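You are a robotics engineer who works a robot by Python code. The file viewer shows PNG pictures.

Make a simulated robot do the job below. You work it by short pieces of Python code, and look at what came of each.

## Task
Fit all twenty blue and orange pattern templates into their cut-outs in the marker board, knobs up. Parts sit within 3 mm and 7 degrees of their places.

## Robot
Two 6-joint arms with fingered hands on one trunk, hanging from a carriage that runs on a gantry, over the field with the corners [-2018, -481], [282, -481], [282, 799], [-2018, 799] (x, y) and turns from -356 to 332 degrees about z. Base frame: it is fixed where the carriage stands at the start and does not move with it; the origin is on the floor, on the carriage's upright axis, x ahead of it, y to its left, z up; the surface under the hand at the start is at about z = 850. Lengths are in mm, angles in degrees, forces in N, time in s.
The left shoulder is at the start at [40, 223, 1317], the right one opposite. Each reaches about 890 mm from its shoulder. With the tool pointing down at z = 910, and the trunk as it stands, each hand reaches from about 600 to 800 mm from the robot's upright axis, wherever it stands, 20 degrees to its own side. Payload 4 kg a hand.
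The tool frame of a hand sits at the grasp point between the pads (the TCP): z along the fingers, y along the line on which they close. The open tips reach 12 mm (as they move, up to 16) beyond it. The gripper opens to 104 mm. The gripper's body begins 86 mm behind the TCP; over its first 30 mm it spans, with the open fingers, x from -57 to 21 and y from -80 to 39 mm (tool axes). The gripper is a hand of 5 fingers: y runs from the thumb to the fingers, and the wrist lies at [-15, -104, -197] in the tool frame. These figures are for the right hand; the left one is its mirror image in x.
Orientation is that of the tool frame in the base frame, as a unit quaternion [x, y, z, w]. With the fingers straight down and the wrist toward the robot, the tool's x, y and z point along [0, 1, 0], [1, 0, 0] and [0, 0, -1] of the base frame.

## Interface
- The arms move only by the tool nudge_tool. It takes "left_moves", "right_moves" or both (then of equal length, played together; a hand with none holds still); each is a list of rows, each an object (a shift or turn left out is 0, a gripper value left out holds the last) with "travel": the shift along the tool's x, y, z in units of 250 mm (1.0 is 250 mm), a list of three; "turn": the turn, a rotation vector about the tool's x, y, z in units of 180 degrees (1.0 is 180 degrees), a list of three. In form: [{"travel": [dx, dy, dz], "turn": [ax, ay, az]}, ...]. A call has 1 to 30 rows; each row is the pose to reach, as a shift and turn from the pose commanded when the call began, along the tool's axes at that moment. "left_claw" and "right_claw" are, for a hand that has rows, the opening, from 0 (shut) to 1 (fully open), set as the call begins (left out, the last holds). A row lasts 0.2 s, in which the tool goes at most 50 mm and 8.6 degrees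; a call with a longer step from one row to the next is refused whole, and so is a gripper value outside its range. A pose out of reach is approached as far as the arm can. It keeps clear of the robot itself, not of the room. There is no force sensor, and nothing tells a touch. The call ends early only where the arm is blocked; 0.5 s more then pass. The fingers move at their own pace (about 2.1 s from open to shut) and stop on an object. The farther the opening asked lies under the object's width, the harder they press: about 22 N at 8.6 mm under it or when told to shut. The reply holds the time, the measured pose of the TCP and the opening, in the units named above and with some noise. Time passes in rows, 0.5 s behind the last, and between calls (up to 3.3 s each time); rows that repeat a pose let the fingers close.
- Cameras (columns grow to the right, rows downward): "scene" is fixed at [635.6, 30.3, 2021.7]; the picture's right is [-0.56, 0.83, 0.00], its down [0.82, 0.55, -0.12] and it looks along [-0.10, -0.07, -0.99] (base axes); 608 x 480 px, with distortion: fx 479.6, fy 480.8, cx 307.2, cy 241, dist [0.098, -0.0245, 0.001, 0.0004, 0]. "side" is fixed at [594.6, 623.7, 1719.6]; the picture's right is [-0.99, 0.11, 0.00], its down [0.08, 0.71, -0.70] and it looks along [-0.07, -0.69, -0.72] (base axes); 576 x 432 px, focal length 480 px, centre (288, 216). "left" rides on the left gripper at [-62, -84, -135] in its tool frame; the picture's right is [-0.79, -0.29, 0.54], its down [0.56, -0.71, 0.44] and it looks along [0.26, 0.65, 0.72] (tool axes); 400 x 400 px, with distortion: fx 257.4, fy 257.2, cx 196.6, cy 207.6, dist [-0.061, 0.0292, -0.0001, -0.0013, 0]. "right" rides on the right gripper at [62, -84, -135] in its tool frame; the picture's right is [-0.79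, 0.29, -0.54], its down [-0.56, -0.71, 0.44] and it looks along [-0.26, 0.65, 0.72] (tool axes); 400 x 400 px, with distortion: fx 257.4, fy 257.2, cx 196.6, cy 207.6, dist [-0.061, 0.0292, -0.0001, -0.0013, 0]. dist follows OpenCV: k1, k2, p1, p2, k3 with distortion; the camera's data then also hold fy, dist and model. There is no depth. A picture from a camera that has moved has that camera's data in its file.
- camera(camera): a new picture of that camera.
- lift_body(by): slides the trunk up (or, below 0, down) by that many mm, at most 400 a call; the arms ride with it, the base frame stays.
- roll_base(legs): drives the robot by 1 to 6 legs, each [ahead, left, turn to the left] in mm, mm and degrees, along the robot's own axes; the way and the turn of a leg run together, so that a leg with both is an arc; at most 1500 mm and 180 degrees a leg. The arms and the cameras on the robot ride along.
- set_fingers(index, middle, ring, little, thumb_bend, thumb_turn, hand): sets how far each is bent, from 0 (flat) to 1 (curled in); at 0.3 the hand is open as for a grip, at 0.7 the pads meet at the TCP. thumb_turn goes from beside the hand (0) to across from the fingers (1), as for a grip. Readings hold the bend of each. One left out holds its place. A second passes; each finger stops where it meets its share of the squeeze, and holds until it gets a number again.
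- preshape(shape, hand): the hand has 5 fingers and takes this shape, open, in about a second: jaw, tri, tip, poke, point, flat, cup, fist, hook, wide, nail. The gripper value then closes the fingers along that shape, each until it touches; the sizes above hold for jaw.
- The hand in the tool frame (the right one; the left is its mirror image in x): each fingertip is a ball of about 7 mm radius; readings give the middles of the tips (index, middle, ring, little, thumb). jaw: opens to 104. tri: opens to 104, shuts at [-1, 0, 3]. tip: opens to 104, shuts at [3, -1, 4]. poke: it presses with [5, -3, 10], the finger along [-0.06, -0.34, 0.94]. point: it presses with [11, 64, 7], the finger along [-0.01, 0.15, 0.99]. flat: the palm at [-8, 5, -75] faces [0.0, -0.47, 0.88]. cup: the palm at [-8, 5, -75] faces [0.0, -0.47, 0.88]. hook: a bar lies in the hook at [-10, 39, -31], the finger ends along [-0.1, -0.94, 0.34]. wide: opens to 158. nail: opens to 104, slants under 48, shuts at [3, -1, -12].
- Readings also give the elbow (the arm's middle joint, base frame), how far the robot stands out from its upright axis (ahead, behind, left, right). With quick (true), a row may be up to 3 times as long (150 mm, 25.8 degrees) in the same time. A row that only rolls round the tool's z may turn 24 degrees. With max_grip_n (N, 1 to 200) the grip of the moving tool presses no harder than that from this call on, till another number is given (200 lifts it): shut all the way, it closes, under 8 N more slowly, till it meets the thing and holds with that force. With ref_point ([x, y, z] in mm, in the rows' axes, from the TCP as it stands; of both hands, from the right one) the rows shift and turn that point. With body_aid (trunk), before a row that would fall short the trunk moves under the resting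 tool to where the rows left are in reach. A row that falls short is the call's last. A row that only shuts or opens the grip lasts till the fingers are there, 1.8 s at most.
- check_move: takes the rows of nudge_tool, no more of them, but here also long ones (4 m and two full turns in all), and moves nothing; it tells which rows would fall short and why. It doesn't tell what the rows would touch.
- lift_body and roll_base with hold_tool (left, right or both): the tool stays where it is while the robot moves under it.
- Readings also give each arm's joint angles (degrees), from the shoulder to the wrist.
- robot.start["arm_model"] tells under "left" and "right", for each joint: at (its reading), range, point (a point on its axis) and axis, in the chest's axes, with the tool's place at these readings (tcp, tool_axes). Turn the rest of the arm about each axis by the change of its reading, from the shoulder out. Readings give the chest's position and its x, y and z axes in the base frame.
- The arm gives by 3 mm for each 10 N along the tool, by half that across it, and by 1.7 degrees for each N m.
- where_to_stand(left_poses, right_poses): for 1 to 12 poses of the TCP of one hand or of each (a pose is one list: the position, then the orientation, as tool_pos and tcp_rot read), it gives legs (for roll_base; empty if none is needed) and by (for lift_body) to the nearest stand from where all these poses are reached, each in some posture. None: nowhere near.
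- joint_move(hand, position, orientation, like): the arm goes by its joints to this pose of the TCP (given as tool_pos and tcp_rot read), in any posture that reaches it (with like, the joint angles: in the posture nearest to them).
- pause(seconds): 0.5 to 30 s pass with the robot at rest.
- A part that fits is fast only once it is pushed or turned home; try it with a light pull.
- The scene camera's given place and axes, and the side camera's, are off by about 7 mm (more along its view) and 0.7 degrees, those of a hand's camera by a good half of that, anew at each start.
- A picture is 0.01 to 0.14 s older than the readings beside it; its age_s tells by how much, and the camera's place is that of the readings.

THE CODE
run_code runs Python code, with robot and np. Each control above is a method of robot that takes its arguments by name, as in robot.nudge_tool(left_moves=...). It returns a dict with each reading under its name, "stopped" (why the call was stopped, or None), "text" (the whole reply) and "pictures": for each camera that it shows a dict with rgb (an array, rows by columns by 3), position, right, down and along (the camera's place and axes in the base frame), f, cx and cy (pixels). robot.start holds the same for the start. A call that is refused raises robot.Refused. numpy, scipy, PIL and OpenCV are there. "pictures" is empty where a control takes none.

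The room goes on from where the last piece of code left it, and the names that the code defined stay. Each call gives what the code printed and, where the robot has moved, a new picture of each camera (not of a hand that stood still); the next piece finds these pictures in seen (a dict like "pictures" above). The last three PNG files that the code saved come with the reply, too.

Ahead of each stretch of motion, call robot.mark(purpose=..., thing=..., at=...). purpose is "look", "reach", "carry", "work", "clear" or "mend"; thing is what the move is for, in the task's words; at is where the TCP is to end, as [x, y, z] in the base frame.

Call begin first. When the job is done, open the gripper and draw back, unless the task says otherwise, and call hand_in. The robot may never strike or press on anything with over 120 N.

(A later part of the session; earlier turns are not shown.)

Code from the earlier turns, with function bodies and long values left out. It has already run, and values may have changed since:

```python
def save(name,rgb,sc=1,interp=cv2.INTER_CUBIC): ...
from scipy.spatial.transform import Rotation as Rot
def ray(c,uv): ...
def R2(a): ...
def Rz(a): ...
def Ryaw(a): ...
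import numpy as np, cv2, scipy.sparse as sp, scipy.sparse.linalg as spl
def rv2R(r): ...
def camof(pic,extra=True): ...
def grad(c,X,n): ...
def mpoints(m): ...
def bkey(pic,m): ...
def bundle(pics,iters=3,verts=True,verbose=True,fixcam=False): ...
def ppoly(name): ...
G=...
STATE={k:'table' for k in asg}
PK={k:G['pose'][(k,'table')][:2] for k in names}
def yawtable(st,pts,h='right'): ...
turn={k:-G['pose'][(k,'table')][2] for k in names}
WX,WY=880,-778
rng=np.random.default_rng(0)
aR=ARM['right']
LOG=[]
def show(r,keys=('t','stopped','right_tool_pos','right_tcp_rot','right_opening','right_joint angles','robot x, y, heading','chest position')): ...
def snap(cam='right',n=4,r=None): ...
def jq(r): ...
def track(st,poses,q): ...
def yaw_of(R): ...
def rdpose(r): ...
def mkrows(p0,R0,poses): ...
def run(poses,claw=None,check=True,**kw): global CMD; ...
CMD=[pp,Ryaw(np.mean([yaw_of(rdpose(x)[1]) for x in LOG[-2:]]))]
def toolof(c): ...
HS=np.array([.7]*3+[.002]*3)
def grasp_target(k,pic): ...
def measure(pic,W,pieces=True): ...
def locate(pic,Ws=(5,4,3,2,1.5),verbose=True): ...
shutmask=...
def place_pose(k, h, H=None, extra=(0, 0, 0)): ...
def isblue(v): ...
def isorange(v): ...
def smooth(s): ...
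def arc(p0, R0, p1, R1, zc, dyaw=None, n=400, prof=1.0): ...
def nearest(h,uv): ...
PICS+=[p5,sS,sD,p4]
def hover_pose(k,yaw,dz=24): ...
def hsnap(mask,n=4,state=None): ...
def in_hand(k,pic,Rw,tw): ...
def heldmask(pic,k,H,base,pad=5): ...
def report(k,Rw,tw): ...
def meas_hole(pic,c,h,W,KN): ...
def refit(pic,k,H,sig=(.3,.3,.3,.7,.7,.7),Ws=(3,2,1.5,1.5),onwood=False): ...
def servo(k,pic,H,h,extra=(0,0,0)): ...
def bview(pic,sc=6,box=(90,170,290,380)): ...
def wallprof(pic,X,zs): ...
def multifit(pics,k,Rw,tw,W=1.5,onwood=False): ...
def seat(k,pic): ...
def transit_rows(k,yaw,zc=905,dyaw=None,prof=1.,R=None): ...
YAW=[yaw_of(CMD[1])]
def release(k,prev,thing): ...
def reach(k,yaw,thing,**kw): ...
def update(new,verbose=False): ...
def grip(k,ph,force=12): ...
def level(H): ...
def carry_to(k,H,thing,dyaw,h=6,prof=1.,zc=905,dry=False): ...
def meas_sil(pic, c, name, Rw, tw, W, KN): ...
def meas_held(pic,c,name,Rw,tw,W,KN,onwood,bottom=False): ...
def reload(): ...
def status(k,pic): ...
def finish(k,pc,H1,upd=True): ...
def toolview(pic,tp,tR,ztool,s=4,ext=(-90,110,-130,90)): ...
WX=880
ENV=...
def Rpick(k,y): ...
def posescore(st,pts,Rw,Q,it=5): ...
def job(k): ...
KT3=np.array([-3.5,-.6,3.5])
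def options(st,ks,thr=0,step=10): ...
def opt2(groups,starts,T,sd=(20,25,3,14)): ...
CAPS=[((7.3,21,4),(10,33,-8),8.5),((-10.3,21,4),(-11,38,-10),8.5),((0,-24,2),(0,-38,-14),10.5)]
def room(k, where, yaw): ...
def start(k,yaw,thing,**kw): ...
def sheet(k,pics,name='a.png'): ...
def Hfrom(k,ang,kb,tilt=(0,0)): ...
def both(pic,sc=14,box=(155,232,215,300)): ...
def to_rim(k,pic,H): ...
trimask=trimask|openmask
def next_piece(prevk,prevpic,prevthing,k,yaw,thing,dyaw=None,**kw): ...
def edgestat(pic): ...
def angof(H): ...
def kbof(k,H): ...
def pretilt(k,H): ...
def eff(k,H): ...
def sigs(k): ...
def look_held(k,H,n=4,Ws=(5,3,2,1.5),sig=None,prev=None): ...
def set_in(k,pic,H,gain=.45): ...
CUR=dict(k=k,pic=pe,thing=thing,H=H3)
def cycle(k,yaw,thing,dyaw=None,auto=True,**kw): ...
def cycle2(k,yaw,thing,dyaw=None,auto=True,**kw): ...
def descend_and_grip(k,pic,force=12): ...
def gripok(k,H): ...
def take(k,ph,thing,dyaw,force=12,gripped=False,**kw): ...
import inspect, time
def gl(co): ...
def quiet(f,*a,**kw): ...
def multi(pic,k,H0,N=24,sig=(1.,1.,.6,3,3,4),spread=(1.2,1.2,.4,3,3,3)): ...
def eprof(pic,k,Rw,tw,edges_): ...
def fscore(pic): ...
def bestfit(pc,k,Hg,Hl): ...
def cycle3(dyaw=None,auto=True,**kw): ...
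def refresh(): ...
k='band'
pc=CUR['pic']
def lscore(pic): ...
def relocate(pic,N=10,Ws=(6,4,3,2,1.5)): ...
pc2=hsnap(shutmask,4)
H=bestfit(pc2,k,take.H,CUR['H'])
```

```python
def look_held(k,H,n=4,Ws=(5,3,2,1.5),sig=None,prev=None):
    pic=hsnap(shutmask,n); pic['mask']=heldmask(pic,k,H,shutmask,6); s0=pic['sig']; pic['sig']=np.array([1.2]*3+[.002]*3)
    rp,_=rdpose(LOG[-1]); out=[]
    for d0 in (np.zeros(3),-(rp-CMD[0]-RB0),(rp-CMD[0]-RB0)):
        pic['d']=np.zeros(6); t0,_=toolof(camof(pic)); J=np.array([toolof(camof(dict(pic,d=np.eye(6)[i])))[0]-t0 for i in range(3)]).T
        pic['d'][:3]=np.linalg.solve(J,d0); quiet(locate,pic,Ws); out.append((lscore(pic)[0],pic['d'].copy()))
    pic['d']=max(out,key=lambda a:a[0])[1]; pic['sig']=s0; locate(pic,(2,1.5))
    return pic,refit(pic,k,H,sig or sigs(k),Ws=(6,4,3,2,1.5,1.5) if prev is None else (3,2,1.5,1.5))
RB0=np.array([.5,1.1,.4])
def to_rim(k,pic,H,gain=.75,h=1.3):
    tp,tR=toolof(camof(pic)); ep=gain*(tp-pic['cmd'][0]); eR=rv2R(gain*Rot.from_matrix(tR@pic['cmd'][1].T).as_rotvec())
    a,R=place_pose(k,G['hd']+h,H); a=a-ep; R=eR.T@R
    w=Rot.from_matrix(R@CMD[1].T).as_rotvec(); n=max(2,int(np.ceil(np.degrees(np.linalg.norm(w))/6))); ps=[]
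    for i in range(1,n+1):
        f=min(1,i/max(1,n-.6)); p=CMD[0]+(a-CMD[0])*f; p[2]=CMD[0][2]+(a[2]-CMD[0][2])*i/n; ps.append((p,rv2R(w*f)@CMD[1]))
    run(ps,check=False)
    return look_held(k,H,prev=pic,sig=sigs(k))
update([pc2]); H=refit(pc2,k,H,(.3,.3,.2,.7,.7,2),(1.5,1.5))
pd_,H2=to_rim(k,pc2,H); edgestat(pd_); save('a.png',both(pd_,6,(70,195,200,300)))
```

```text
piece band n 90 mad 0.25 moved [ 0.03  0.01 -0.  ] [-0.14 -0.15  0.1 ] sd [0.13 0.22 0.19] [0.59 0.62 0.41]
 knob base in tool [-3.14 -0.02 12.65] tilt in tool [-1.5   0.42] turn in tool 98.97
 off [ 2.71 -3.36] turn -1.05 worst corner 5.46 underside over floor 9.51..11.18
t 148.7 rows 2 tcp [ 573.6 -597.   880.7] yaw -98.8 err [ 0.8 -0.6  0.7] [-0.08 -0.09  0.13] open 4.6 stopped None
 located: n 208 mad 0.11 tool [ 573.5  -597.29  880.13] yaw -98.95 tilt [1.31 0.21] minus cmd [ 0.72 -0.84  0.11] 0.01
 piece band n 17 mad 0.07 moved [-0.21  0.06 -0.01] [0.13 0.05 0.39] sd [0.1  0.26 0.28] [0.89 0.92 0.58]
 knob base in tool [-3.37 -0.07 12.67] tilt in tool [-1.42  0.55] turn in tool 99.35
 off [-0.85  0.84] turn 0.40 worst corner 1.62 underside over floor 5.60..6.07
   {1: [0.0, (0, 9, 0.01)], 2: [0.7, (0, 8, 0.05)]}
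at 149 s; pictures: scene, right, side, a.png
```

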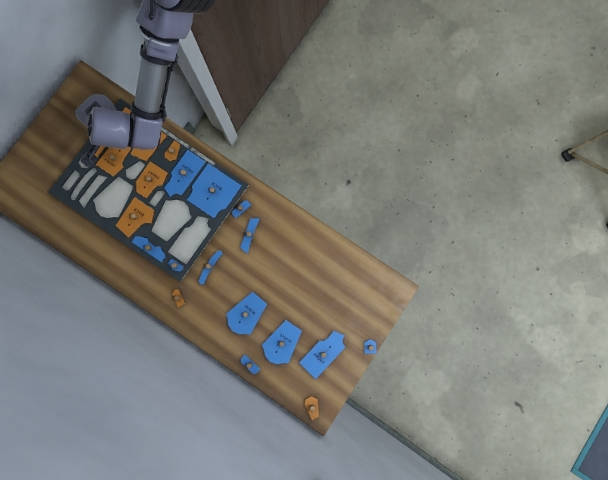

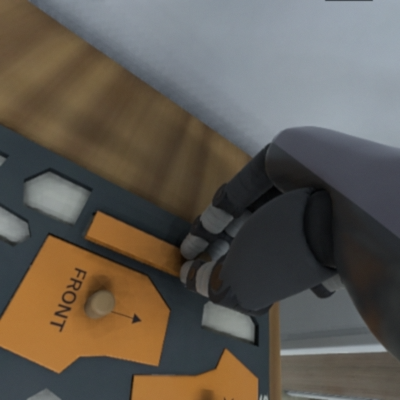

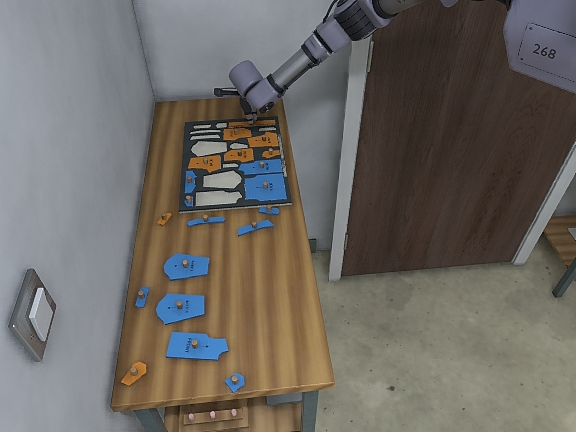

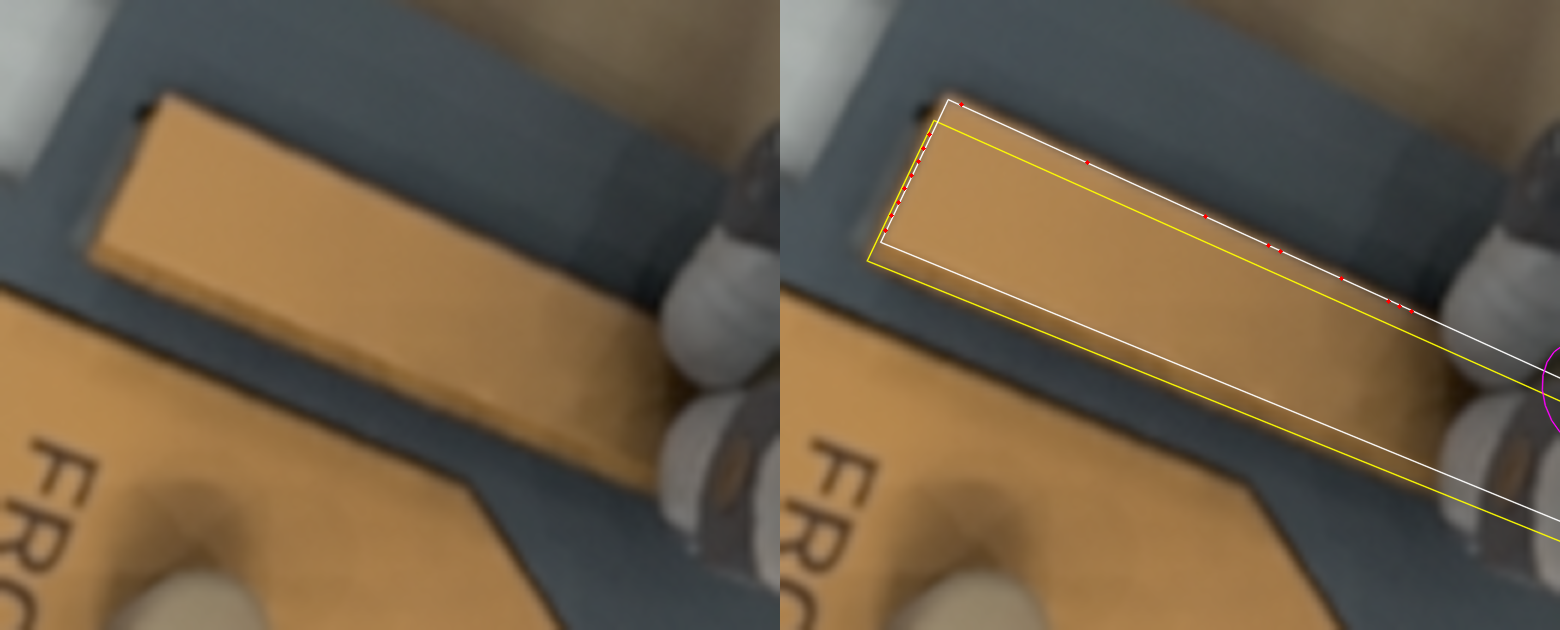

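```python
pe,H=set_in(k,pd_,H2,gain=.6); CUR.update(k=k,pic=pe,H=H); edgestat(pe); save('a.png',both(pe,6,(70,195,200,300)))
```

```text
t 149.7 rows 4 tcp [ 575.9 -595.9  874.3] yaw -99.1 err [1.9 1.7 0.4] [0.08 0.21 0.3 ] open 4.6 stopped None
 located: n 217 mad 0.10 tool [ 574.34 -597.54  874.04] yaw -99.26 tilt [1.56 0.39] minus cmd [0.37 0.08 0.12] 0.09
 piece band n 35 mad 0.15 moved [-0.   -0.21  0.06] [-0.51 -0.02 -0.07] sd [0.5  0.29 0.38] [1.86 1.82 0.85]
 knob base in tool [-3.32  0.22 12.61] tilt in tool [-1.53  0.04] turn in tool 99.28
 off [-0.08  0.22] turn 0.01 worst corner 0.25 underside over floor -0.33..-0.05
   {3: [0.6, (0, 31, -0.02), (1, 4, 0.42)]}
at 150 s; pictures: scene, right, side, a.png
```

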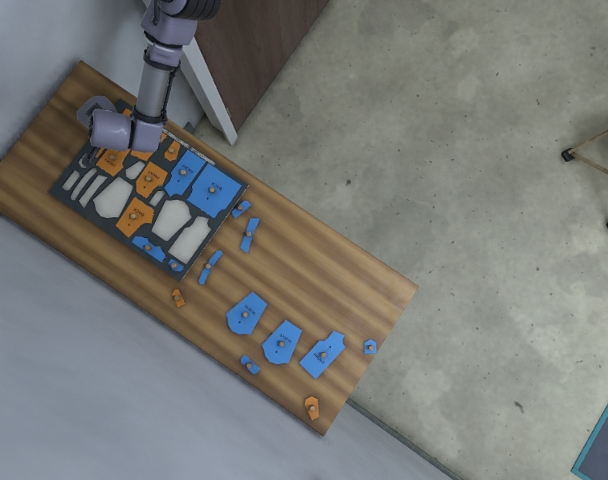

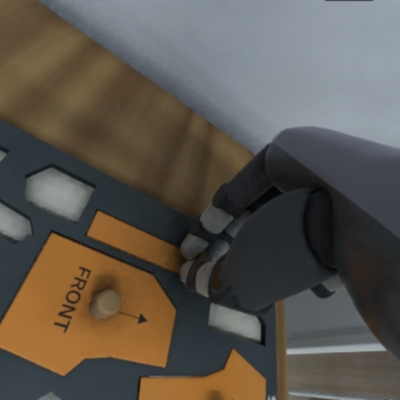

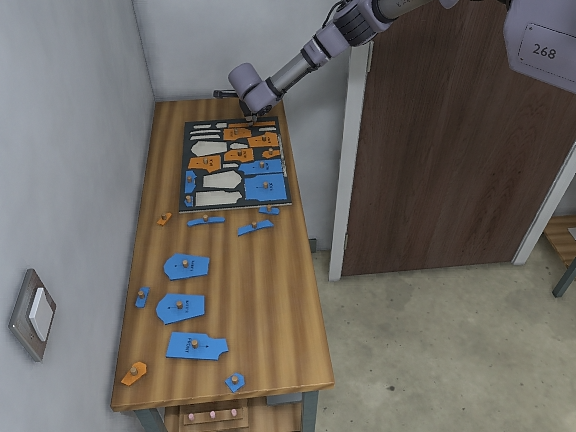

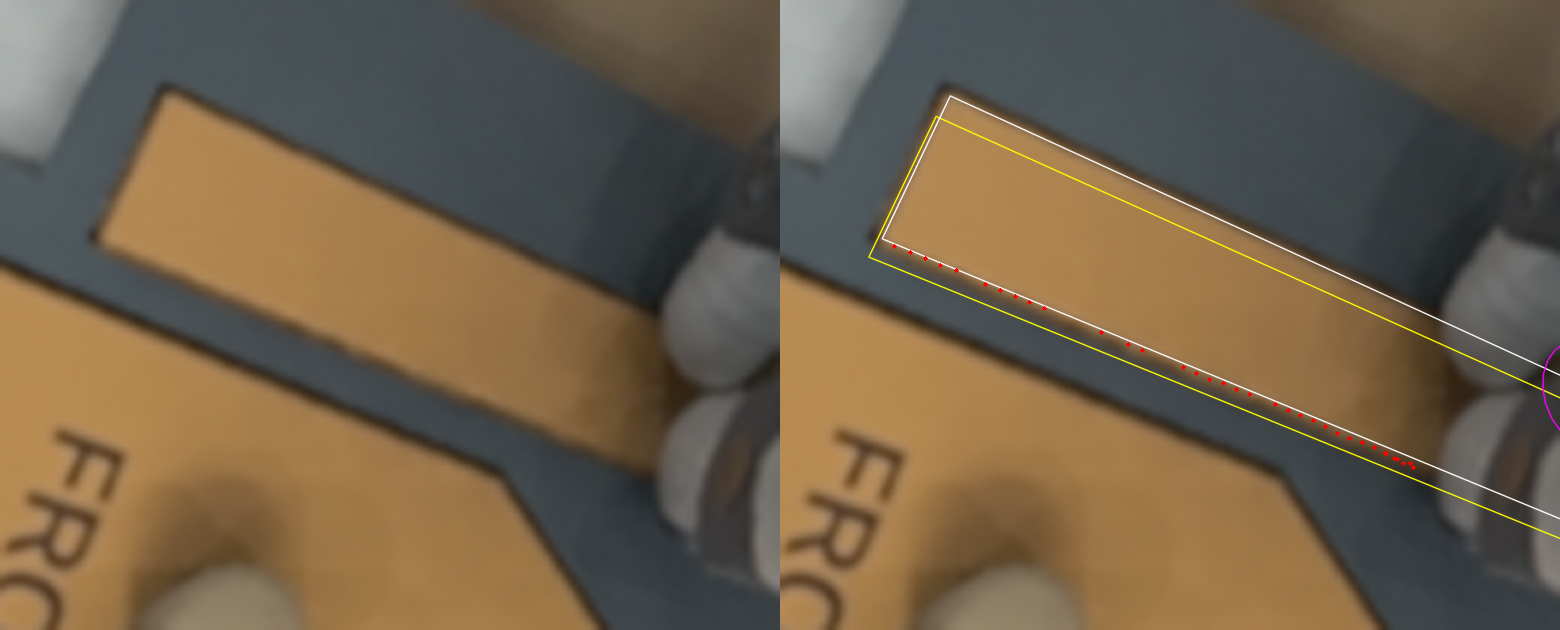

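```python
print(ENV.round(0).tolist(), WX, WY, KT3, CAPS)
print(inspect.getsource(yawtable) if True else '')
for kk in ['cuffA','opockA','fly']:
    for lean in (0,5,9,11,14):
        row=[]
        for y in range(-90,-25,5):
            R=Rot.from_euler('y',-lean,degrees=True).as_matrix()@Ryaw(y); tp=np.r_[PK[kk],864.8]-R@KT3; E=ENV[:,:3]@R.T+tp
            row.append(int(round((WX-E[:,0]-ENV[:,3]).min())))
        print(kk,lean,row)
```

```text
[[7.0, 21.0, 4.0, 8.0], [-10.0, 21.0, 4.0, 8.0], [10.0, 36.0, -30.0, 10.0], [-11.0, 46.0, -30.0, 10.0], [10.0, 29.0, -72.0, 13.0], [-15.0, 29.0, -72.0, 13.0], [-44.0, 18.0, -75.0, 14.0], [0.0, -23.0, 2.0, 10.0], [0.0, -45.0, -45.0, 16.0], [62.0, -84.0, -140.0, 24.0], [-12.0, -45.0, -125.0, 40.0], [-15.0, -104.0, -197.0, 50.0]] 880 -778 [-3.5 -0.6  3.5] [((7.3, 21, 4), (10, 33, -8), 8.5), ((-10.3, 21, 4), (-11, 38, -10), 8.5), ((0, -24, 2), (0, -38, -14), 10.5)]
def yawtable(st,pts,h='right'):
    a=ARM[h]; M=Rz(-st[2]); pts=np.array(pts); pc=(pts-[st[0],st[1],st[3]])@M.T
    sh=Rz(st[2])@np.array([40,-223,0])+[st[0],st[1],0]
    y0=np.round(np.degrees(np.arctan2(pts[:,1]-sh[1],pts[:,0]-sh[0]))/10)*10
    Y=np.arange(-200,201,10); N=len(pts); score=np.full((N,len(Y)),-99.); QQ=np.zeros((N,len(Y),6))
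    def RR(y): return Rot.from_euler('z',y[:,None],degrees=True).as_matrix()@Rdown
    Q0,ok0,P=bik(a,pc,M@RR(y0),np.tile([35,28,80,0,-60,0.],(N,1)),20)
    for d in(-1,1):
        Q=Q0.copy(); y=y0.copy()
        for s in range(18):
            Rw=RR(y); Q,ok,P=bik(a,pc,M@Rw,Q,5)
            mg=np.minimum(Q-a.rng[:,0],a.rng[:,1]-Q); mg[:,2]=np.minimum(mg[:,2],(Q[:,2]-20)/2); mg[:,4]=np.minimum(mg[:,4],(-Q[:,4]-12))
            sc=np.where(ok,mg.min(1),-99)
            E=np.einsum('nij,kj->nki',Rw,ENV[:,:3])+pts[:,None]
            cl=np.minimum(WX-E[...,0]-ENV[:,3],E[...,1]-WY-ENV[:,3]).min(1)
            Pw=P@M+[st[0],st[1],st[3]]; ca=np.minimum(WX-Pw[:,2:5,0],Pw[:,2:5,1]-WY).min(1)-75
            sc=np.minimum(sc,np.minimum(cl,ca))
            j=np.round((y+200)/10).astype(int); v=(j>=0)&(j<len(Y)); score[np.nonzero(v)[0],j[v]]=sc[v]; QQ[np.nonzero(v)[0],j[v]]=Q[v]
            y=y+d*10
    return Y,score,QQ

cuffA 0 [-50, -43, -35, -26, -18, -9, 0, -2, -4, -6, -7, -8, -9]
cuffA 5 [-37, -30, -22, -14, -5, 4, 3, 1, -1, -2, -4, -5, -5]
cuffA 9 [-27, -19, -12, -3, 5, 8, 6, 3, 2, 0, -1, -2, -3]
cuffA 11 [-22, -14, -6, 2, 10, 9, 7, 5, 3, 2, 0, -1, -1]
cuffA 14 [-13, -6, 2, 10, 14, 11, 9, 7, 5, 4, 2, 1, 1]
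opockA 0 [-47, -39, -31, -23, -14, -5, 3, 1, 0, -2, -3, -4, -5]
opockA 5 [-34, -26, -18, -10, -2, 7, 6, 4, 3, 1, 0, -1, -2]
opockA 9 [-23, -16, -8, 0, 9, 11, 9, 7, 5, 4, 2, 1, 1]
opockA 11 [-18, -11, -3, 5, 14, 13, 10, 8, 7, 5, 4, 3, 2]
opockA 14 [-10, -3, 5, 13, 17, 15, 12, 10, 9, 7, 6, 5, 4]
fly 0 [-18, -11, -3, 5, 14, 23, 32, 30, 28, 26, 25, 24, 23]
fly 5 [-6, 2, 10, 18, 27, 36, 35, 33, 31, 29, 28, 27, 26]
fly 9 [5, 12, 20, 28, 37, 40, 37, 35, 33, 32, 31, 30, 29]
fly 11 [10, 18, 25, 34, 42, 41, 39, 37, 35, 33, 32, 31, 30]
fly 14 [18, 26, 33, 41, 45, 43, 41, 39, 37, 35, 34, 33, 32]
at 150 s; pictures: none, as the robot has not moved
```

```python
ps_=[p_ for p_ in PICS if p_['cam']=='side'][0]; cs=camof(ps_)
for u in [(27,268),(57,311),(41,361),(10,325)]:
    d=ray(cs,np.array([u],float))[0]; s=(880-cs['position'][0])/d[0]; print(u,(cs['position']+s*d).round(0))
```

```text
(27, 268) [ 880.  217. 1237.]
(57, 311) [ 880.  212. 1131.]
(41, 361) [ 880.  293. 1138.]
(10, 325) [ 880.  297. 1233.]
at 150 s; pictures: none, as the robot has not moved
```

```python
def endscore(st,p,R,z):
    # reach margin of one grasp pose (low and lifted), seeded from the yaw table
    y=yaw_of(R); Y,sc,QQ=yawtable(st,[np.r_[p-([25,0] if p[0]>800 else [0,0]),868]]); j=int(np.argmin(np.abs(Y-y)))
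    if not np.any(QQ[0,j]): return -50.,None
    Q=QQ[0,j][None].copy(); best=99
    for dz in (40,0):
        v,Q=posescore(st,(np.r_[p,z+dz]-R@KT3)[None],R[None],Q,8); best=min(best,v[0])
    return float(best),Q[0]
def sc3(st):
    oo=options(st,['cuffA2','frontB','sleeveA','sleeveB','sleeveA2','sleeveB2','fly'],-8); b=lambda kk:max([a[:3] for a in oo[kk]],default=(-15,0,0))
    op=max((round(endscore(st,PK['opockA'],Rpick('opockA',[y])[0],864.8)[0],1),y) for y in(-65,-60,-55))
    return dict(cuffA2=b('cuffA2'),opock=op,frontB=b('frontB'),fly=b('fly'),sA=b('sleeveA'),sB=b('sleeveB'),sA2=b('sleeveA2'),sB2=b('sleeveB2'))
def sc2(st):
    oo=options(st,['stand','collar','pocket','cuffB2'],-8); b=lambda kk:max([a[:3] for a in oo[kk]],default=(-15,0,0))
    op=max((round(endscore(st,G['cen']['opock1'],Rz(turn['opockA'])@Rpick('opockA',[y])[0],870.8)[0],1),y) for y in(-65,-60))
    return dict(opock=op,stand=b('stand'),collar=b('collar'),pocket=b('pocket'),cuffB2=b('cuffB2'))
def search(f,keyf,starts,T,sd=(20,25,3,14),R=None):
    t0=time.time(); R={} if R is None else R
    for s in starts:
        if s not in R: R[s]=f(s)
    while time.time()-t0<T:
        b=sorted(R,key=lambda s:keyf(R[s]),reverse=True)[int(rng.integers(min(3,len(R))))]
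        s=np.array(b)+rng.normal(size=4)*sd; s[0]=min(s[0],275); s=tuple(int(a) for a in s); R[s]=f(s)
    print(len(R))
    for s in sorted(R,key=lambda s:keyf(R[s]),reverse=True)[:4]: print(s,R[s])
    return R
print(LOG[-1]['trunk travel left (down, up)'],LOG[-1]['stands out'])
key2=lambda d:min(a[0] for a in d.values())+.6*np.minimum([a[0] for a in d.values()],14).mean()
R2s=search(sc2,key2,[(110,-55,35,1430),(225,-5,8,1408),(170,-30,20,1420),(140,-20,28,1420)],50)
```

```text
[-617.0, 183.0] [668.0, 94.0, 487.0, 831.0]
57
(230, 34, 0, 1387) {'opock': (22.5, -65), 'stand': (18.0, 20, 16.7), 'collar': (18.5, 40, 24.3), 'pocket': (-15, 0, 0), 'cuffB2': (16.4, 90, -75.0)}
(242, 32, 2, 1388) {'opock': (24.5, -65), 'stand': (20.9, 20, 16.7), 'collar': (16.8, 50, 34.3), 'pocket': (-15, 0, 0), 'cuffB2': (19.8, 90, -75.0)}
(187, -23, 15, 1457) {'opock': (18.1, -60), 'stand': (17.9, 10, 6.7), 'collar': (18.3, 30, 14.3), 'pocket': (-15, 0, 0), 'cuffB2': (16.1, 100, -65.0)}
(208, -31, 13, 1479) {'opock': (18.1, -60), 'stand': (18.7, 10, 6.7), 'collar': (18.2, 40, 24.3), 'pocket': (-15, 0, 0), 'cuffB2': (16.8, 110, -55.0)}
at 150 s; pictures: none, as the robot has not moved
```

```python
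key3=lambda d:min(d['cuffA2'][0],d['opock'][0])+.3*(d['cuffA2'][0]+d['opock'][0])+.1*(min(d['frontB'][0],14)+min(d['fly'][0],14)+min(14,max(min(d['sA'][0],d['sB'][0]),min(d['sA2'][0],d['sB2'][0]))))
R3s=search(sc3,key3,[(165,180,17,1377),(165,210,17,1377),(190,220,10,1377)],50)
```

```text
55
(154, 194, 22, 1359) {'cuffA2': (8.3, -65, -147.0), 'opock': (8.8, -60), 'frontB': (22.7, 60, 70.0), 'fly': (27.5, -40, -103.0), 'sA': (18.1, -60, -60.3), 'sB': (19.4, 70, -104.5), 'sA2': (25.0, 90, -90.3), 'sB2': (18.5, -60, -54.5)}
(148, 165, 22, 1368) {'cuffA2': (10.1, -60, -142.0), 'opock': (6.4, -55), 'frontB': (25.1, 60, 70.0), 'fly': (27.8, -30, -93.0), 'sA': (16.2, -70, -70.3), 'sB': (21.6, 90, -84.5), 'sA2': (24.5, 90, -90.3), 'sB2': (20.7, -60, -54.5)}
(161, 188, 21, 1361) {'cuffA2': (8.4, -65, -147.0), 'opock': (6.7, -65), 'frontB': (24.2, 60, 70.0), 'fly': (28.0, -40, -103.0), 'sA': (16.3, -70, -70.3), 'sB': (19.5, 80, -94.5), 'sA2': (24.0, 90, -90.3), 'sB2': (19.9, -60, -54.5)}
(163, 199, 22, 1360) {'cuffA2': (6.0, -70, -152.0), 'opock': (8.3, -65), 'frontB': (22.9, 60, 70.0), 'fly': (26.5, -50, -113.0), 'sA': (18.6, -60, -60.3), 'sB': (16.5, 70, -104.5), 'sA2': (25.0, 80, -100.3), 'sB2': (15.9, -70, -64.5)}
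at 150 s; pictures: none, as the robot has not moved
```

```python
def sc2b(st):
    oo=options(st,['pocket','cuffB2'],-60); b=lambda kk:max([a[:3] for a in oo[kk]],default=(-70,0,0))
    return dict(pocket=b('pocket'),cuffB2=b('cuffB2'))
key2b=lambda d:min(a[0] for a in d.values())+.2*np.minimum([a[0] for a in d.values()],14).mean()
R2b=search(sc2b,key2b,[(110,-55,35,1430),(170,-30,20,1420),(140,-20,28,1420),(150,-70,30,1440),(190,-60,25,1460),(130,-10,25,1380),(220,-80,25,1480),(200,0,20,1400)],70)
```

```text
234
(141, 18, 28, 1420) {'pocket': (8.0, 130, -84.2), 'cuffB2': (8.1, 160, -5.0)}
(130, 39, 26, 1406) {'pocket': (9.1, 130, -84.2), 'cuffB2': (7.3, 150, -15.0)}
(119, 34, 27, 1401) {'pocket': (11.8, 130, -84.2), 'cuffB2': (6.9, 150, -15.0)}
(119, 27, 27, 1410) {'pocket': (9.9, 120, -94.2), 'cuffB2': (6.7, 150, -15.0)}
at 150 s; pictures: none, as the robot has not moved
```

```python
R2s=search(sc2,key2,[(141,18,28,1420),(130,39,26,1406),(119,34,27,1401),(150,10,27,1420)],80,sd=(12,15,2,10))
```

```text
75
(202, 41, 32, 1402) {'opock': (-70.0, -60), 'stand': (-3.5, -100, -103.3), 'collar': (-15, 0, 0), 'pocket': (-15, 0, 0), 'cuffB2': (-15, 0, 0)}
(180, 54, 29, 1404) {'opock': (-75.0, -60), 'stand': (10.2, -70, -73.3), 'collar': (10.9, -70, -85.7), 'pocket': (-15, 0, 0), 'cuffB2': (-15, 0, 0)}
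(189, 51, 29, 1403) {'opock': (-74.8, -60), 'stand': (9.2, -80, -83.3), 'collar': (7.0, -80, -95.7), 'pocket': (-15, 0, 0), 'cuffB2': (-15, 0, 0)}
(149, 21, 30, 1421) {'opock': (-79.0, -60), 'stand': (21.2, -60, -63.3), 'collar': (22.5, -50, -65.7), 'pocket': (5.4, 120, -94.2), 'cuffB2': (-15, 0, 0)}
at 150 s; pictures: none, as the robot has not moved
```

```python
for s in [(110,-55,35,1430),(117,-38,34,1423),(141,18,28,1420),(130,39,26,1406),(119,34,27,1401),(230,34,0,1387)]:
    R_=Rz(turn['opockA'])@Rpick('opockA',[-62])[0]
    v,Q=endscore(s,G['cen']['opock1'],R_,870.8); print(s,round(v,1),None if Q is None else Q.round(0),sc2(s))
print(aR.rng)
```

```text
(110, -55, 35, 1430) -84.6 [ -35.   66.   51. -210.  -56.  257.] {'opock': (-83.7, -60), 'stand': (23.8, -50, -53.3), 'collar': (19.8, -30, -45.7), 'pocket': (8.8, 110, -104.2), 'cuffB2': (-0.5, 170, 5.0)}
(117, -38, 34, 1423) -83.8 [ -35.   67.   49. -209.  -58.  256.] {'opock': (-82.8, -60), 'stand': (22.4, -60, -63.3), 'collar': (21.5, -40, -55.7), 'pocket': (11.8, 110, -104.2), 'cuffB2': (-2.6, 60, -105.0)}
(141, 18, 28, 1420) -84.2 [ -16.   63.   36. -228.  -71.  256.] {'opock': (-83.4, -60), 'stand': (20.8, -50, -53.3), 'collar': (23.4, -40, -55.7), 'pocket': (8.0, 130, -84.2), 'cuffB2': (8.1, 160, -5.0)}
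(130, 39, 26, 1406) -99.0 [  -2.   61.   27. -240.  -78.  256.] {'opock': (-89.5, -65), 'stand': (18.8, -40, -43.3), 'collar': (21.7, -30, -45.7), 'pocket': (9.1, 130, -84.2), 'cuffB2': (7.3, 150, -15.0)}
(119, 34, 27, 1401) -99.0 [   3.   61.   21. -244.  -81.  254.] {'opock': (-89.8, -65), 'stand': (18.7, -40, -43.3), 'collar': (21.7, -30, -45.7), 'pocket': (11.8, 130, -84.2), 'cuffB2': (6.9, 150, -15.0)}
(230, 34, 0, 1387) 21.4 [  9.  49.  63.  92. -82. -83.] {'opock': (22.5, -65), 'stand': (18.0, 20, 16.7), 'collar': (18.5, 40, 24.3), 'pocket': (-15, 0, 0), 'cuffB2': (16.4, 90, -75.0)}
[[ -66.  170.]
 [ -23.  147.]
 [   2.  144.]
 [-164.  164.]
 [-115.  115.]
 [-172.  172.]]
at 150 s; pictures: none, as the robot has not moved
```

```python
def endscore(st,p,R,z):
    y=yaw_of(R); Y,sc,QQ=yawtable(st,[np.r_[p-([25,0] if p[0]>800 else [0,0]),868]]); j=int(np.argmin(np.abs(Y-y)))
    if not np.any(QQ[0,j]): return -50.,None
    Q=QQ[0,j][None].copy(); best=99
    v,Q=posescore(st,(np.r_[p,z+40]-R@KT3)[None],R[None],Q,8); Q=(Q+180)%360-180
    for dz in (40,0):
        v,Q=posescore(st,(np.r_[p,z+dz]-R@KT3)[None],R[None],Q,8); best=min(best,v[0])
    return float(best),Q[0]
R2s=search(sc2,key2,[(141,18,28,1420),(130,39,26,1406),(140,10,27,1410),(150,10,27,1420),(125,0,29,1415)],90,sd=(12,15,2,10))
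```

```text
71
(141, 18, 28, 1420) {'opock': (9.7, -65), 'stand': (20.8, -50, -53.3), 'collar': (23.4, -40, -55.7), 'pocket': (8.0, 130, -84.2), 'cuffB2': (8.1, 160, -5.0)}
(128, 11, 30, 1420) {'opock': (8.2, -65), 'stand': (20.3, -50, -53.3), 'collar': (22.8, -40, -55.7), 'pocket': (10.5, 120, -94.2), 'cuffB2': (7.2, 160, -5.0)}
(118, -7, 30, 1428) {'opock': (10.4, -65), 'stand': (20.0, -40, -43.3), 'collar': (22.6, -30, -45.7), 'pocket': (8.8, 110, -104.2), 'cuffB2': (6.9, 160, -5.0)}
(125, 0, 30, 1427) {'opock': (9.8, -65), 'stand': (20.3, -40, -43.3), 'collar': (22.9, -30, -45.7), 'pocket': (11.2, 120, -94.2), 'cuffB2': (6.5, 160, -5.0)}
at 150 s; pictures: none, as the robot has not moved
```

```python
def sc3b(st):
    out={}
    for nm,kk,hole,t in (('cuff','cuffA','cuff2',turn['cuffA']-180),('opock','opockA',None,0)):
        b=[]
        for y in(-68,-65,-62,-59):
            R_=Rpick(kk,[y])[0]; v,Q=endscore(st,PK[kk],R_,864.8); Q2=None
            if hole and Q is not None:
                Q2=Q[None].copy()
                for s in np.r_[np.linspace(0,1,8),2]:
                    f=min(s,1); Rr=Rz(t*f)@R_; v2,Q2=posescore(st,(np.r_[PK[kk]+(G['cen'][hole]-PK[kk])*f,870.8+(36 if s<=1 else 0)]-Rr@KT3)[None],Rr[None],Q2,5); v=min(v,v2[0])
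                Q2=Q2[0].round(0).tolist()
            b.append((round(float(v),1),y,None if Q is None else Q.round(0).tolist(),Q2))
        out[nm]=max(b,key=lambda a:a[0])
    return out
R3b=search(sc3b,lambda d:min(a[0] for a in d.values())+.1*sum(a[0] for a in d.values()),[(154,194,22,1359),(148,175,22,1365),(165,195,19,1365)],60,sd=(10,12,2.5,9))
L=LOG[-1]; st0=L['robot x, y, heading']; print(L['left_tool_pos'],L['left_elbow'],L['chest position'])
for p_ in (L['left_tool_pos'],L['left_elbow']):
    b_=R2(-st0[2])@(np.array(p_[:2])-st0[:2]); print(b_.round(0),(R2(22)@b_+[154,194]).round(0),p_[2]-85,(R2(28.5)@b_+[135,10]).round(0))
```

```text
22
(154, 194, 22, 1359) {'cuff': (9.2, -68, [25.0, 5.0, 61.0, -37.0, -78.0, 97.0], [-8.0, 59.0, 39.0, 37.0, -81.0, 139.0]), 'opock': (9.3, -62, [37.0, -10.0, 40.0, -51.0, -76.0, 105.0], None)}
(159, 204, 19, 1357) {'cuff': (12.0, -59, [23.0, 4.0, 64.0, -38.0, -72.0, 88.0], [-9.0, 58.0, 44.0, 31.0, -79.0, 134.0]), 'opock': (7.0, -68, [41.0, -12.0, 34.0, -52.0, -78.0, 111.0], None)}
(148, 175, 22, 1365) {'cuff': (10.1, -65, [26.0, 4.0, 58.0, -39.0, -75.0, 97.0], [-15.0, 60.0, 49.0, 39.0, -82.0, 144.0]), 'opock': (6.5, -59, [40.0, -11.0, 33.0, -53.0, -73.0, 107.0], None)}
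(162, 202, 19, 1364) {'cuff': (11.8, -59, [23.0, 3.0, 63.0, -39.0, -71.0, 88.0], [-9.0, 58.0, 44.0, 30.0, -78.0, 134.0]), 'opock': (6.3, -68, [40.0, -13.0, 33.0, -52.0, -77.0, 112.0], None)}
[196.7, 663.6, 1211.7] [-50.2, 412.5, 1213.2] [10.5, -40.0, 1444.7]
[587. 429.] [538. 811.] 1126.7 [446. 667.]
[237. 390.] [228. 645.] 1128.2 [157. 466.]
at 150 s; pictures: none, as the robot has not moved
```

```python
L=LOG[-1]; s0=np.array([10.5,-40.1,39.3]); s1=np.array([154,194,22.]); el=np.array(L['right_elbow']); print(el)
for f in np.linspace(0,1,6):
    s=s0+(s1-s0)*f
    print(f,[(R2(s[2]-s0[2])@(np.array(p_[:2])-s0[:2])+s[:2]).round(0).tolist() for p_ in (el,CMD[0])])
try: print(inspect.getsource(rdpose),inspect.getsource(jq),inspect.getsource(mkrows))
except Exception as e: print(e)
```

```text
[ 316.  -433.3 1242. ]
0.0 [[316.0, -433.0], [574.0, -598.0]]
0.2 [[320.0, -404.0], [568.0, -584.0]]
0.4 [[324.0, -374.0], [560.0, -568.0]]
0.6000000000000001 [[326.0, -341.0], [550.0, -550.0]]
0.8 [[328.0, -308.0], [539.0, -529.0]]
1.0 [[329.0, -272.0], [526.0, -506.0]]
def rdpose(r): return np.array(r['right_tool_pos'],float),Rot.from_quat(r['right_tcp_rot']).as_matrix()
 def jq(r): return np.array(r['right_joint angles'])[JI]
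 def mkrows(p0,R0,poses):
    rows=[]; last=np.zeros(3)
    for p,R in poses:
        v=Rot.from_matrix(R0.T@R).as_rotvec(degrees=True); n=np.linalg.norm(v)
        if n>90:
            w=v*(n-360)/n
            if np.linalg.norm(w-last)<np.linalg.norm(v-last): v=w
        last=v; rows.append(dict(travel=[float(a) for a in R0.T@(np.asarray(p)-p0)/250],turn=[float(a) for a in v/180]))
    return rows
at 150 s; pictures: none, as the robot has not moved
```

```python
pr=release(CUR['k'],CUR['pic'],CUR['thing']); w,lo,hi,mid=status(CUR['k'],pr); CUR['rel']=pr
assert hi<2.2 and w<2.2
update([pr])
p0=CMD[0].copy(); R0=CMD[1].copy(); R1=Ryaw(yaw_of(R0)); wv=Rot.from_matrix(R1@R0.T).as_rotvec()
robot.mark(purpose='clear',thing='orange band template',at=[float(a) for a in p0+[0,0,50]])
run([(p0+[0,0,dz],rv2R(wv*f)@R0) for dz,f in((12,0),(34,.5),(50,1))],check=False)
robot.mark(purpose='reach',thing='orange fly template',at=[float(PK['fly'][0]),float(PK['fly'][1]),868.])
r=robot.roll_base(legs=[[243,128,-17.3]]); show(r)
assert not r['stopped'], r['text']
r=robot.lift_body(by=float(round(1360-r['chest position'][2])),hold_tool='right'); show(r); print(r['text'][:300])
```

```text
t 151.2 rows 1 tcp [ 575.9 -596.   874.4] yaw -99.3 err [1.9 1.6 0.5] [-0.18 -0.11  0.08] open 25.3 stopped None
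 located: n 202 mad 0.09 tool [ 574.41 -597.66  874.08] yaw -99.29 tilt [1.52 0.38] minus cmd [ 0.44 -0.04  0.16] 0.06
 piece band n 41 mad 0.10 moved [ 0.   -0.08 -0.07] [0.28 0.05 0.48] sd [1.   0.47 0.88] [1.29 1.41 0.68]
 off [-0.09  0.21] turn 0.49 worst corner 0.83 underside over floor -0.17..0.03
t 152.4 rows 3 tcp [ 573.6 -598.6  924.1] yaw -99.3 err [-0.4 -1.   0.2] [-0.11  0.01  0.07] open 25.3 stopped None
{'t': 154.6, 'stopped': None, 'right_tool_pos': [532.1, -502.7, 923.3], 'right_tcp_rot': [0.974, -0.228, -0.001, 0.0], 'right_opening': 25.3, 'right_joint angles': [-43.3, 67.1, 0.0, 72.5, 47.4, -65.0, 137.3], 'robot x, y, heading': [160.9, 193.1, 22.3], 'chest position': [158.1, 195.9, 1443.3]}
{'t': 155.8, 'stopped': None, 'right_tool_pos': [532.9, -501.6, 925.1], 'right_tcp_rot': [0.974, -0.228, 0.0, 0.001], 'right_opening': 25.3, 'right_joint angles': [-61.0, 80.6, 0.0, 78.7, 59.5, -55.1, 147.5], 'robot x, y, heading': [161.3, 193.5, 22.3], 'chest position': [157.9, 196.4, 1421.8]}
t: 155.8
left_tool_pos: [544.6, 814.3, 1189.3]
left_tcp_rot: [0.558, 0.83, 0.0, 0.0]
left_opening: 103.9
left_shape: jaw
left_bend: [0.3, 0.3, 0.3, 0.3, 0.3, 0.98]
left_fingertips: [[-11.1, 58.2, 4.0], [10.2, 59.2, 4.2], [31.0, 59.0, -0.4], [55.0, 54.9, -17.5], [0.3, -59.4, 1.4]]
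left_joint angles:
at 156 s; pictures: scene, right, left, side
```

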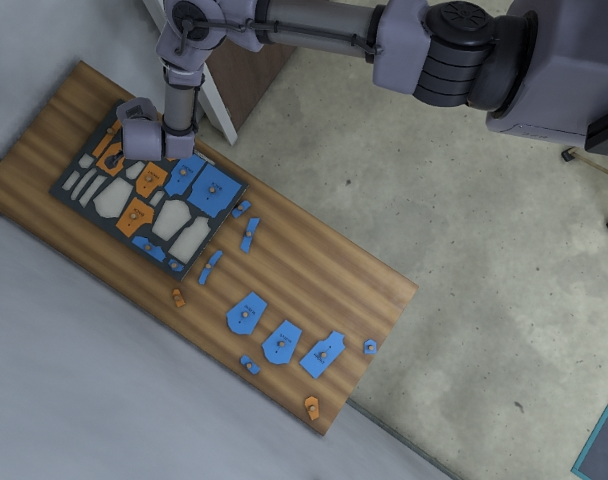

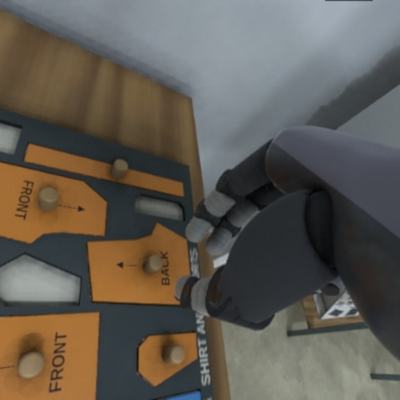

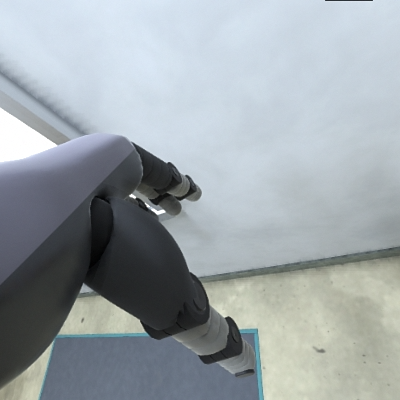

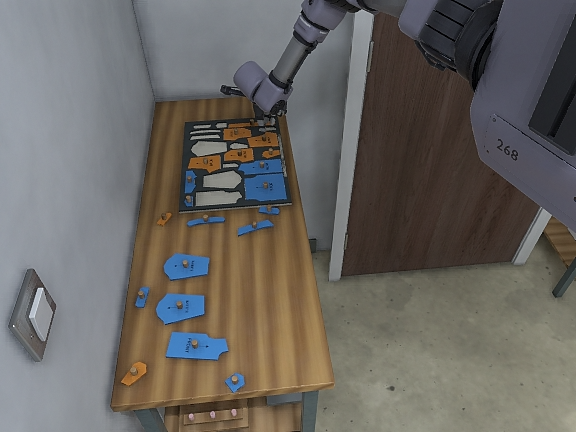

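```python
print(r['text'][-900:])
p_,R_=rdpose(r); CMD=[p_.copy(),R_.copy()]; YAW[0]=yaw_of(R_); print(CMD[0],YAW)
ST=(157.9,196.2,22.3,1421.8); print(track(ST,[tuple(CMD)],jq(LOG[-1])))
rem=['sleeveA','sleeveB','sleeveA2','sleeveB2','frontB','fly','cuffA2']
for st_ in [ST,ST[:3]+(1360,)]:
    oo=options(st_,rem,4); print(st_)
    for kk in rem:
        if oo[kk]: print('  ',kk,[(int(a[0]),a[1],int(a[2])) for a in oo[kk]])
for z in (1350,1360,1370): print(z,sc3b(ST[:3]+(z,)))
```

```text
ngertips: [[-11.1, 58.2, 4.0], [10.2, 59.2, 4.2], [31.0, 59.0, -0.4], [55.0, 54.9, -17.5], [0.3, -59.4, 1.4]]
left_joint angles: [35.4, 28.2, 0.0, 98.8, 28.4, -96.1, 4.2]
left_elbow: [233.2, 644.1, 1193.0]
right_tool_pos: [532.9, -501.6, 925.1]
right_tcp_rot: [0.974, -0.228, 0.0, 0.001]
right_opening: 25.3
right_shape: tri
right_bend: [0.61, 0.61, 0.95, 0.96, 0.6, 1.0]
right_fingertips: [[7.3, 18.7, 5.0], [-9.5, 19.2, 4.2], [-25.9, -7.8, -56.3], [-43.1, -10.1, -62.0], [0.9, -20.1, 2.5]]
right_joint angles: [-61.0, 80.6, 0.0, 78.7, 59.5, -55.1, 147.5]
right_elbow: [377.8, -323.9, 1365.2]
right hand out of reach, approached as far as the arm can: row 1
trunk travel left (down, up): [-595.0, 205.0]
robot x, y, heading: [161.3, 193.5, 22.3]
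stands out: [668.0, 94.0, 487.0, 833.0]
chest position: [157.9, 196.4, 1421.8]
chest axes: [[0.9254, 0.379, 0.0], [-0.379, 0.9254, 0.0], [0.0, 0.0, 1.0]]
[ 532.9 -501.6  925.1] [-116.34987862854393]
(array([0.76690048]), array([[-65.23309952,  83.56160974,  79.54080112,  61.67909533,
        -52.21366439, 150.00948815]]))
(157.9, 196.2, 22.3, 1421.8)
   sleeveA [(6, -60, -60), (7, -50, -50), (7, -40, -40), (5, -30, -30)]
   sleeveB [(7, 30, -144), (13, 40, -134), (16, 50, -124), (20, 60, -114), (23, 70, -104), (20, 80, -94), (17, 90, -84), (14, 100, -74), (5, 110, -64)]
   sleeveA2 [(10, 40, -140), (14, 50, -130), (18, 60, -120), (21, 70, -110), (24, 80, -100), (23, 90, -90), (20, 100, -80), (5, 110, -70)]
   sleeveB2 [(5, -70, -64), (7, -60, -54), (7, -50, -44), (6, -40, -34)]
   frontB [(4, -110, -100), (7, -100, -90), (8, 30, 40), (18, 40, 50), (18, 50, 60), (15, 60, 70), (10, 70, 80)]
   fly [(10, -70, -133), (15, -60, -123), (18, -50, -113), (20, -40, -103), (22, -30, -93), (22, -20, -83), (22, -10, -73), (22, 0, -63), (15, 10, -53), (11, 20, -43)]
(157.9, 196.2, 22.3, 1360)
   sleeveA [(6, -90, -90), (10, -80, -80), (15, -70, -70), (18, -60, -60)]
   sleeveB [(5, 40, -134), (9, 50, -124), (14, 60, -114), (18, 70, -104)]
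   sleeveA2 [(6, 50, -130), (11, 60, -120), (17, 70, -110), (24, 80, -100), (22, 90, -90)]
   sleeveB2 [(6, -90, -84), (11, -80, -74), (16, -70, -64)]
   frontB [(22, 60, 70), (20, 70, 80), (17, 80, 90), (14, 90, 100), (11, 100, 110), (8, 110, 120)]
   fly [(13, -70, -133), (19, -60, -123), (26, -50, -113), (25, -40, -103)]
   cuffA2 [(7, -70, -152)]
1350 {'cuff': (-99.0, -68, [24.0, 6.0, 65.0, -36.0, -80.0, 96.0], [-15.0, 62.0, 44.0, 43.0, -81.0, 142.0]), 'opock': (10.2, -68, [38.0, -10.0, 40.0, -50.0, -81.0, 109.0], None)}
1360 {'cuff': (6.1, -68, [24.0, 6.0, 63.0, -36.0, -78.0, 97.0], [-10.0, 60.0, 39.0, 38.0, -80.0, 139.0]), 'opock': (9.7, -65, [37.0, -10.0, 40.0, -51.0, -78.0, 107.0], None)}
1370 {'cuff': (10.9, -62, [22.0, 6.0, 63.0, -37.0, -73.0, 93.0], [-14.0, 59.0, 42.0, 37.0, -77.0, 138.0]), 'opock': (9.3, -62, [36.0, -10.0, 40.0, -52.0, -75.0, 106.0], None)}
at 156 s; pictures: none, as the robot has not moved
```

```python
rr=[robot.camera(camera='right') for i in range(6)]
print([ (x.get('right_tool_pos'),x.get('right_tcp_rot')) for x in rr])
pq=hsnap(trimask,4); pq['sig']=np.array([2.5]*3+[.003]*3); tp,tR=locate(pq,(8,6,4,3,2,1.5)); print(lscore(pq))
save('a.png',bview(pq,3.6,(0,100,300,400)))
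```

```text
[(None, None), (None, None), (None, None), (None, None), (None, None), (None, None)]
 located: n 325 mad 0.18 tool [ 532.62 -502.83  922.92] yaw -116.43 tilt [0.02 0.19] minus cmd [-0.28 -1.23 -2.18] -0.08
(271.9449142721746, 328)
at 156 s; pictures: a.png
```

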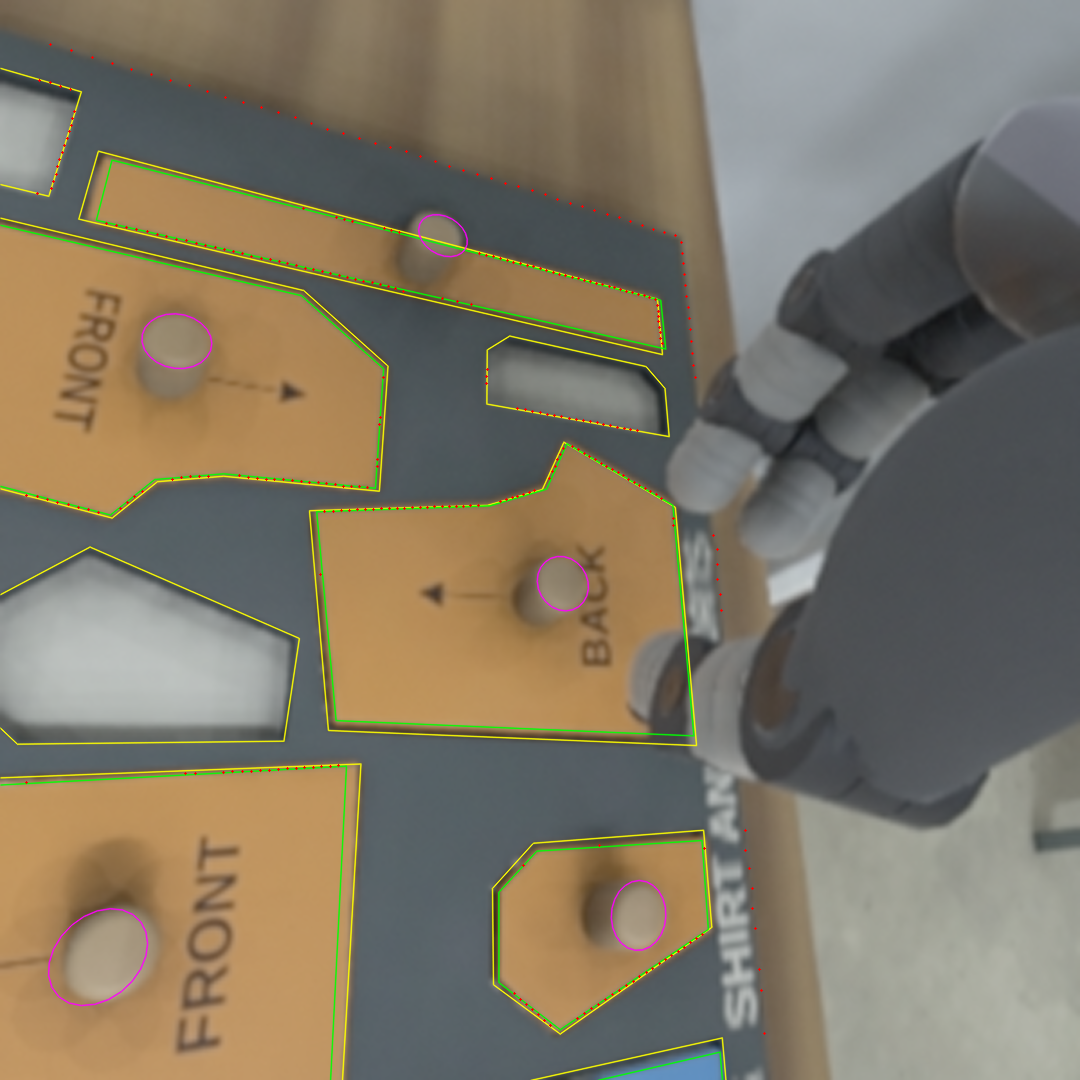

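```python
print({kk:np.r_[G['pose'][(kk,'board')][:2]-G['cen'][G['hole'][kk]],G['pose'][(kk,'board')][2]].round(2).tolist() for kk in STATE if STATE[kk]=='board'})
pq['sig']=np.array([2.]*3+[.002]*3); PICS.append(pq)
sp=[snap('scene',6),snap('side',6)]
for W in (4,3,2,1.5):
    for p_ in PICS[-8:]: measure(p_,W)
    bundle(PICS,1,verbose=False)
print({kk:np.r_[G['pose'][(kk,'board')][:2]-G['cen'][G['hole'][kk]],G['pose'][(kk,'board')][2]].round(2).tolist() for kk in STATE if STATE[kk]=='board'})
refresh(); tp,tR=locate(pq,(1.5,)); print(ppoly('band').round(2),ppoly('ofrontB').round(1).tolist(),ppoly('ofrontA').round(1).tolist())
save('a.png',bview(pq,3.6,(0,100,300,400)))
```

```text
{'yoke': [0.96, -0.51, 0.17], 'frontA': [0.16, 1.12, -0.01], 'obackA': [-0.09, -0.79, 0.2], 'ofrontA': [-0.02, 0.89, 0.14], 'flap': [0.88, -0.11, 0.32], 'ofrontB': [1.31, -0.19, 0.83], 'obackB': [0.59, -0.15, 0.28], 'back': [-0.28, 0.93, 0.3], 'band': [-1.89, 0.12, 0.58], 'opockB': [0.17, 0.63, -0.84]}
Traceback (most recent call last):
  File "code124", line 6, in <module>
    bundle(PICS,1,verbose=False)
    ~~~~~~^^^^^^^^^^^^^^^^^^^^^^
AttributeError: 'list' object has no attribute 'csr_matrix'
at 156 s; pictures: none, as the robot has not moved
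```

```python
import scipy.sparse as sp
for W in (4,3,2,1.5):
    for p_ in PICS[-8:]: measure(p_,W)
    bundle(PICS,1,verbose=False)
def offs(): return {kk:np.r_[G['pose'][(kk,'board')][:2]-G['cen'][G['hole'][kk]],G['pose'][(kk,'board')][2]].round(2).tolist() for kk in STATE if STATE[kk]=='board'}
print(offs())
refresh(); tp,tR=locate(pq,(1.5,)); print(ppoly('band').round(2),ppoly('ofrontB').round(1).tolist(),ppoly('ofrontA').round(1).tolist())
save('a.png',bview(pq,3.6,(0,100,300,400)))
```

```text
{'yoke': [0.96, -0.51, 0.17], 'frontA': [0.15, 1.15, -0.01], 'obackA': [-0.0, -0.7, 0.22], 'ofrontA': [-0.02, 0.96, 0.12], 'flap': [0.89, -0.11, 0.32], 'ofrontB': [-0.59, -0.14, 0.82], 'obackB': [0.58, -0.14, 0.28], 'back': [-0.29, 0.94, 0.3], 'band': [-0.41, 0.27, 0.44], 'opockB': [-0.01, 0.63, -0.89]}
 located: n 355 mad 0.13 tool [ 532.47 -502.82  922.89] yaw -116.40 tilt [-0.07  0.18] minus cmd [-0.43 -1.22 -2.21] -0.05
[[-69.87   8.32]
 [-69.82  -8.33]
 [ 69.87  -8.3 ]
 [ 69.94   8.3 ]] [[14.2, 20.1], [1.0, 23.0], [-5.0, 31.1], [-36.8, 25.0], [-36.6, -26.5], [23.0, -25.4], [42.9, -10.4], [42.7, 19.1]] [[5.1, 31.2], [-1.0, 23.2], [-12.9, 20.3], [-42.9, 19.2], [-42.9, -10.5], [-23.3, -25.4], [36.7, -26.6], [36.8, 25.2]]
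at 156 s; pictures: a.png
```

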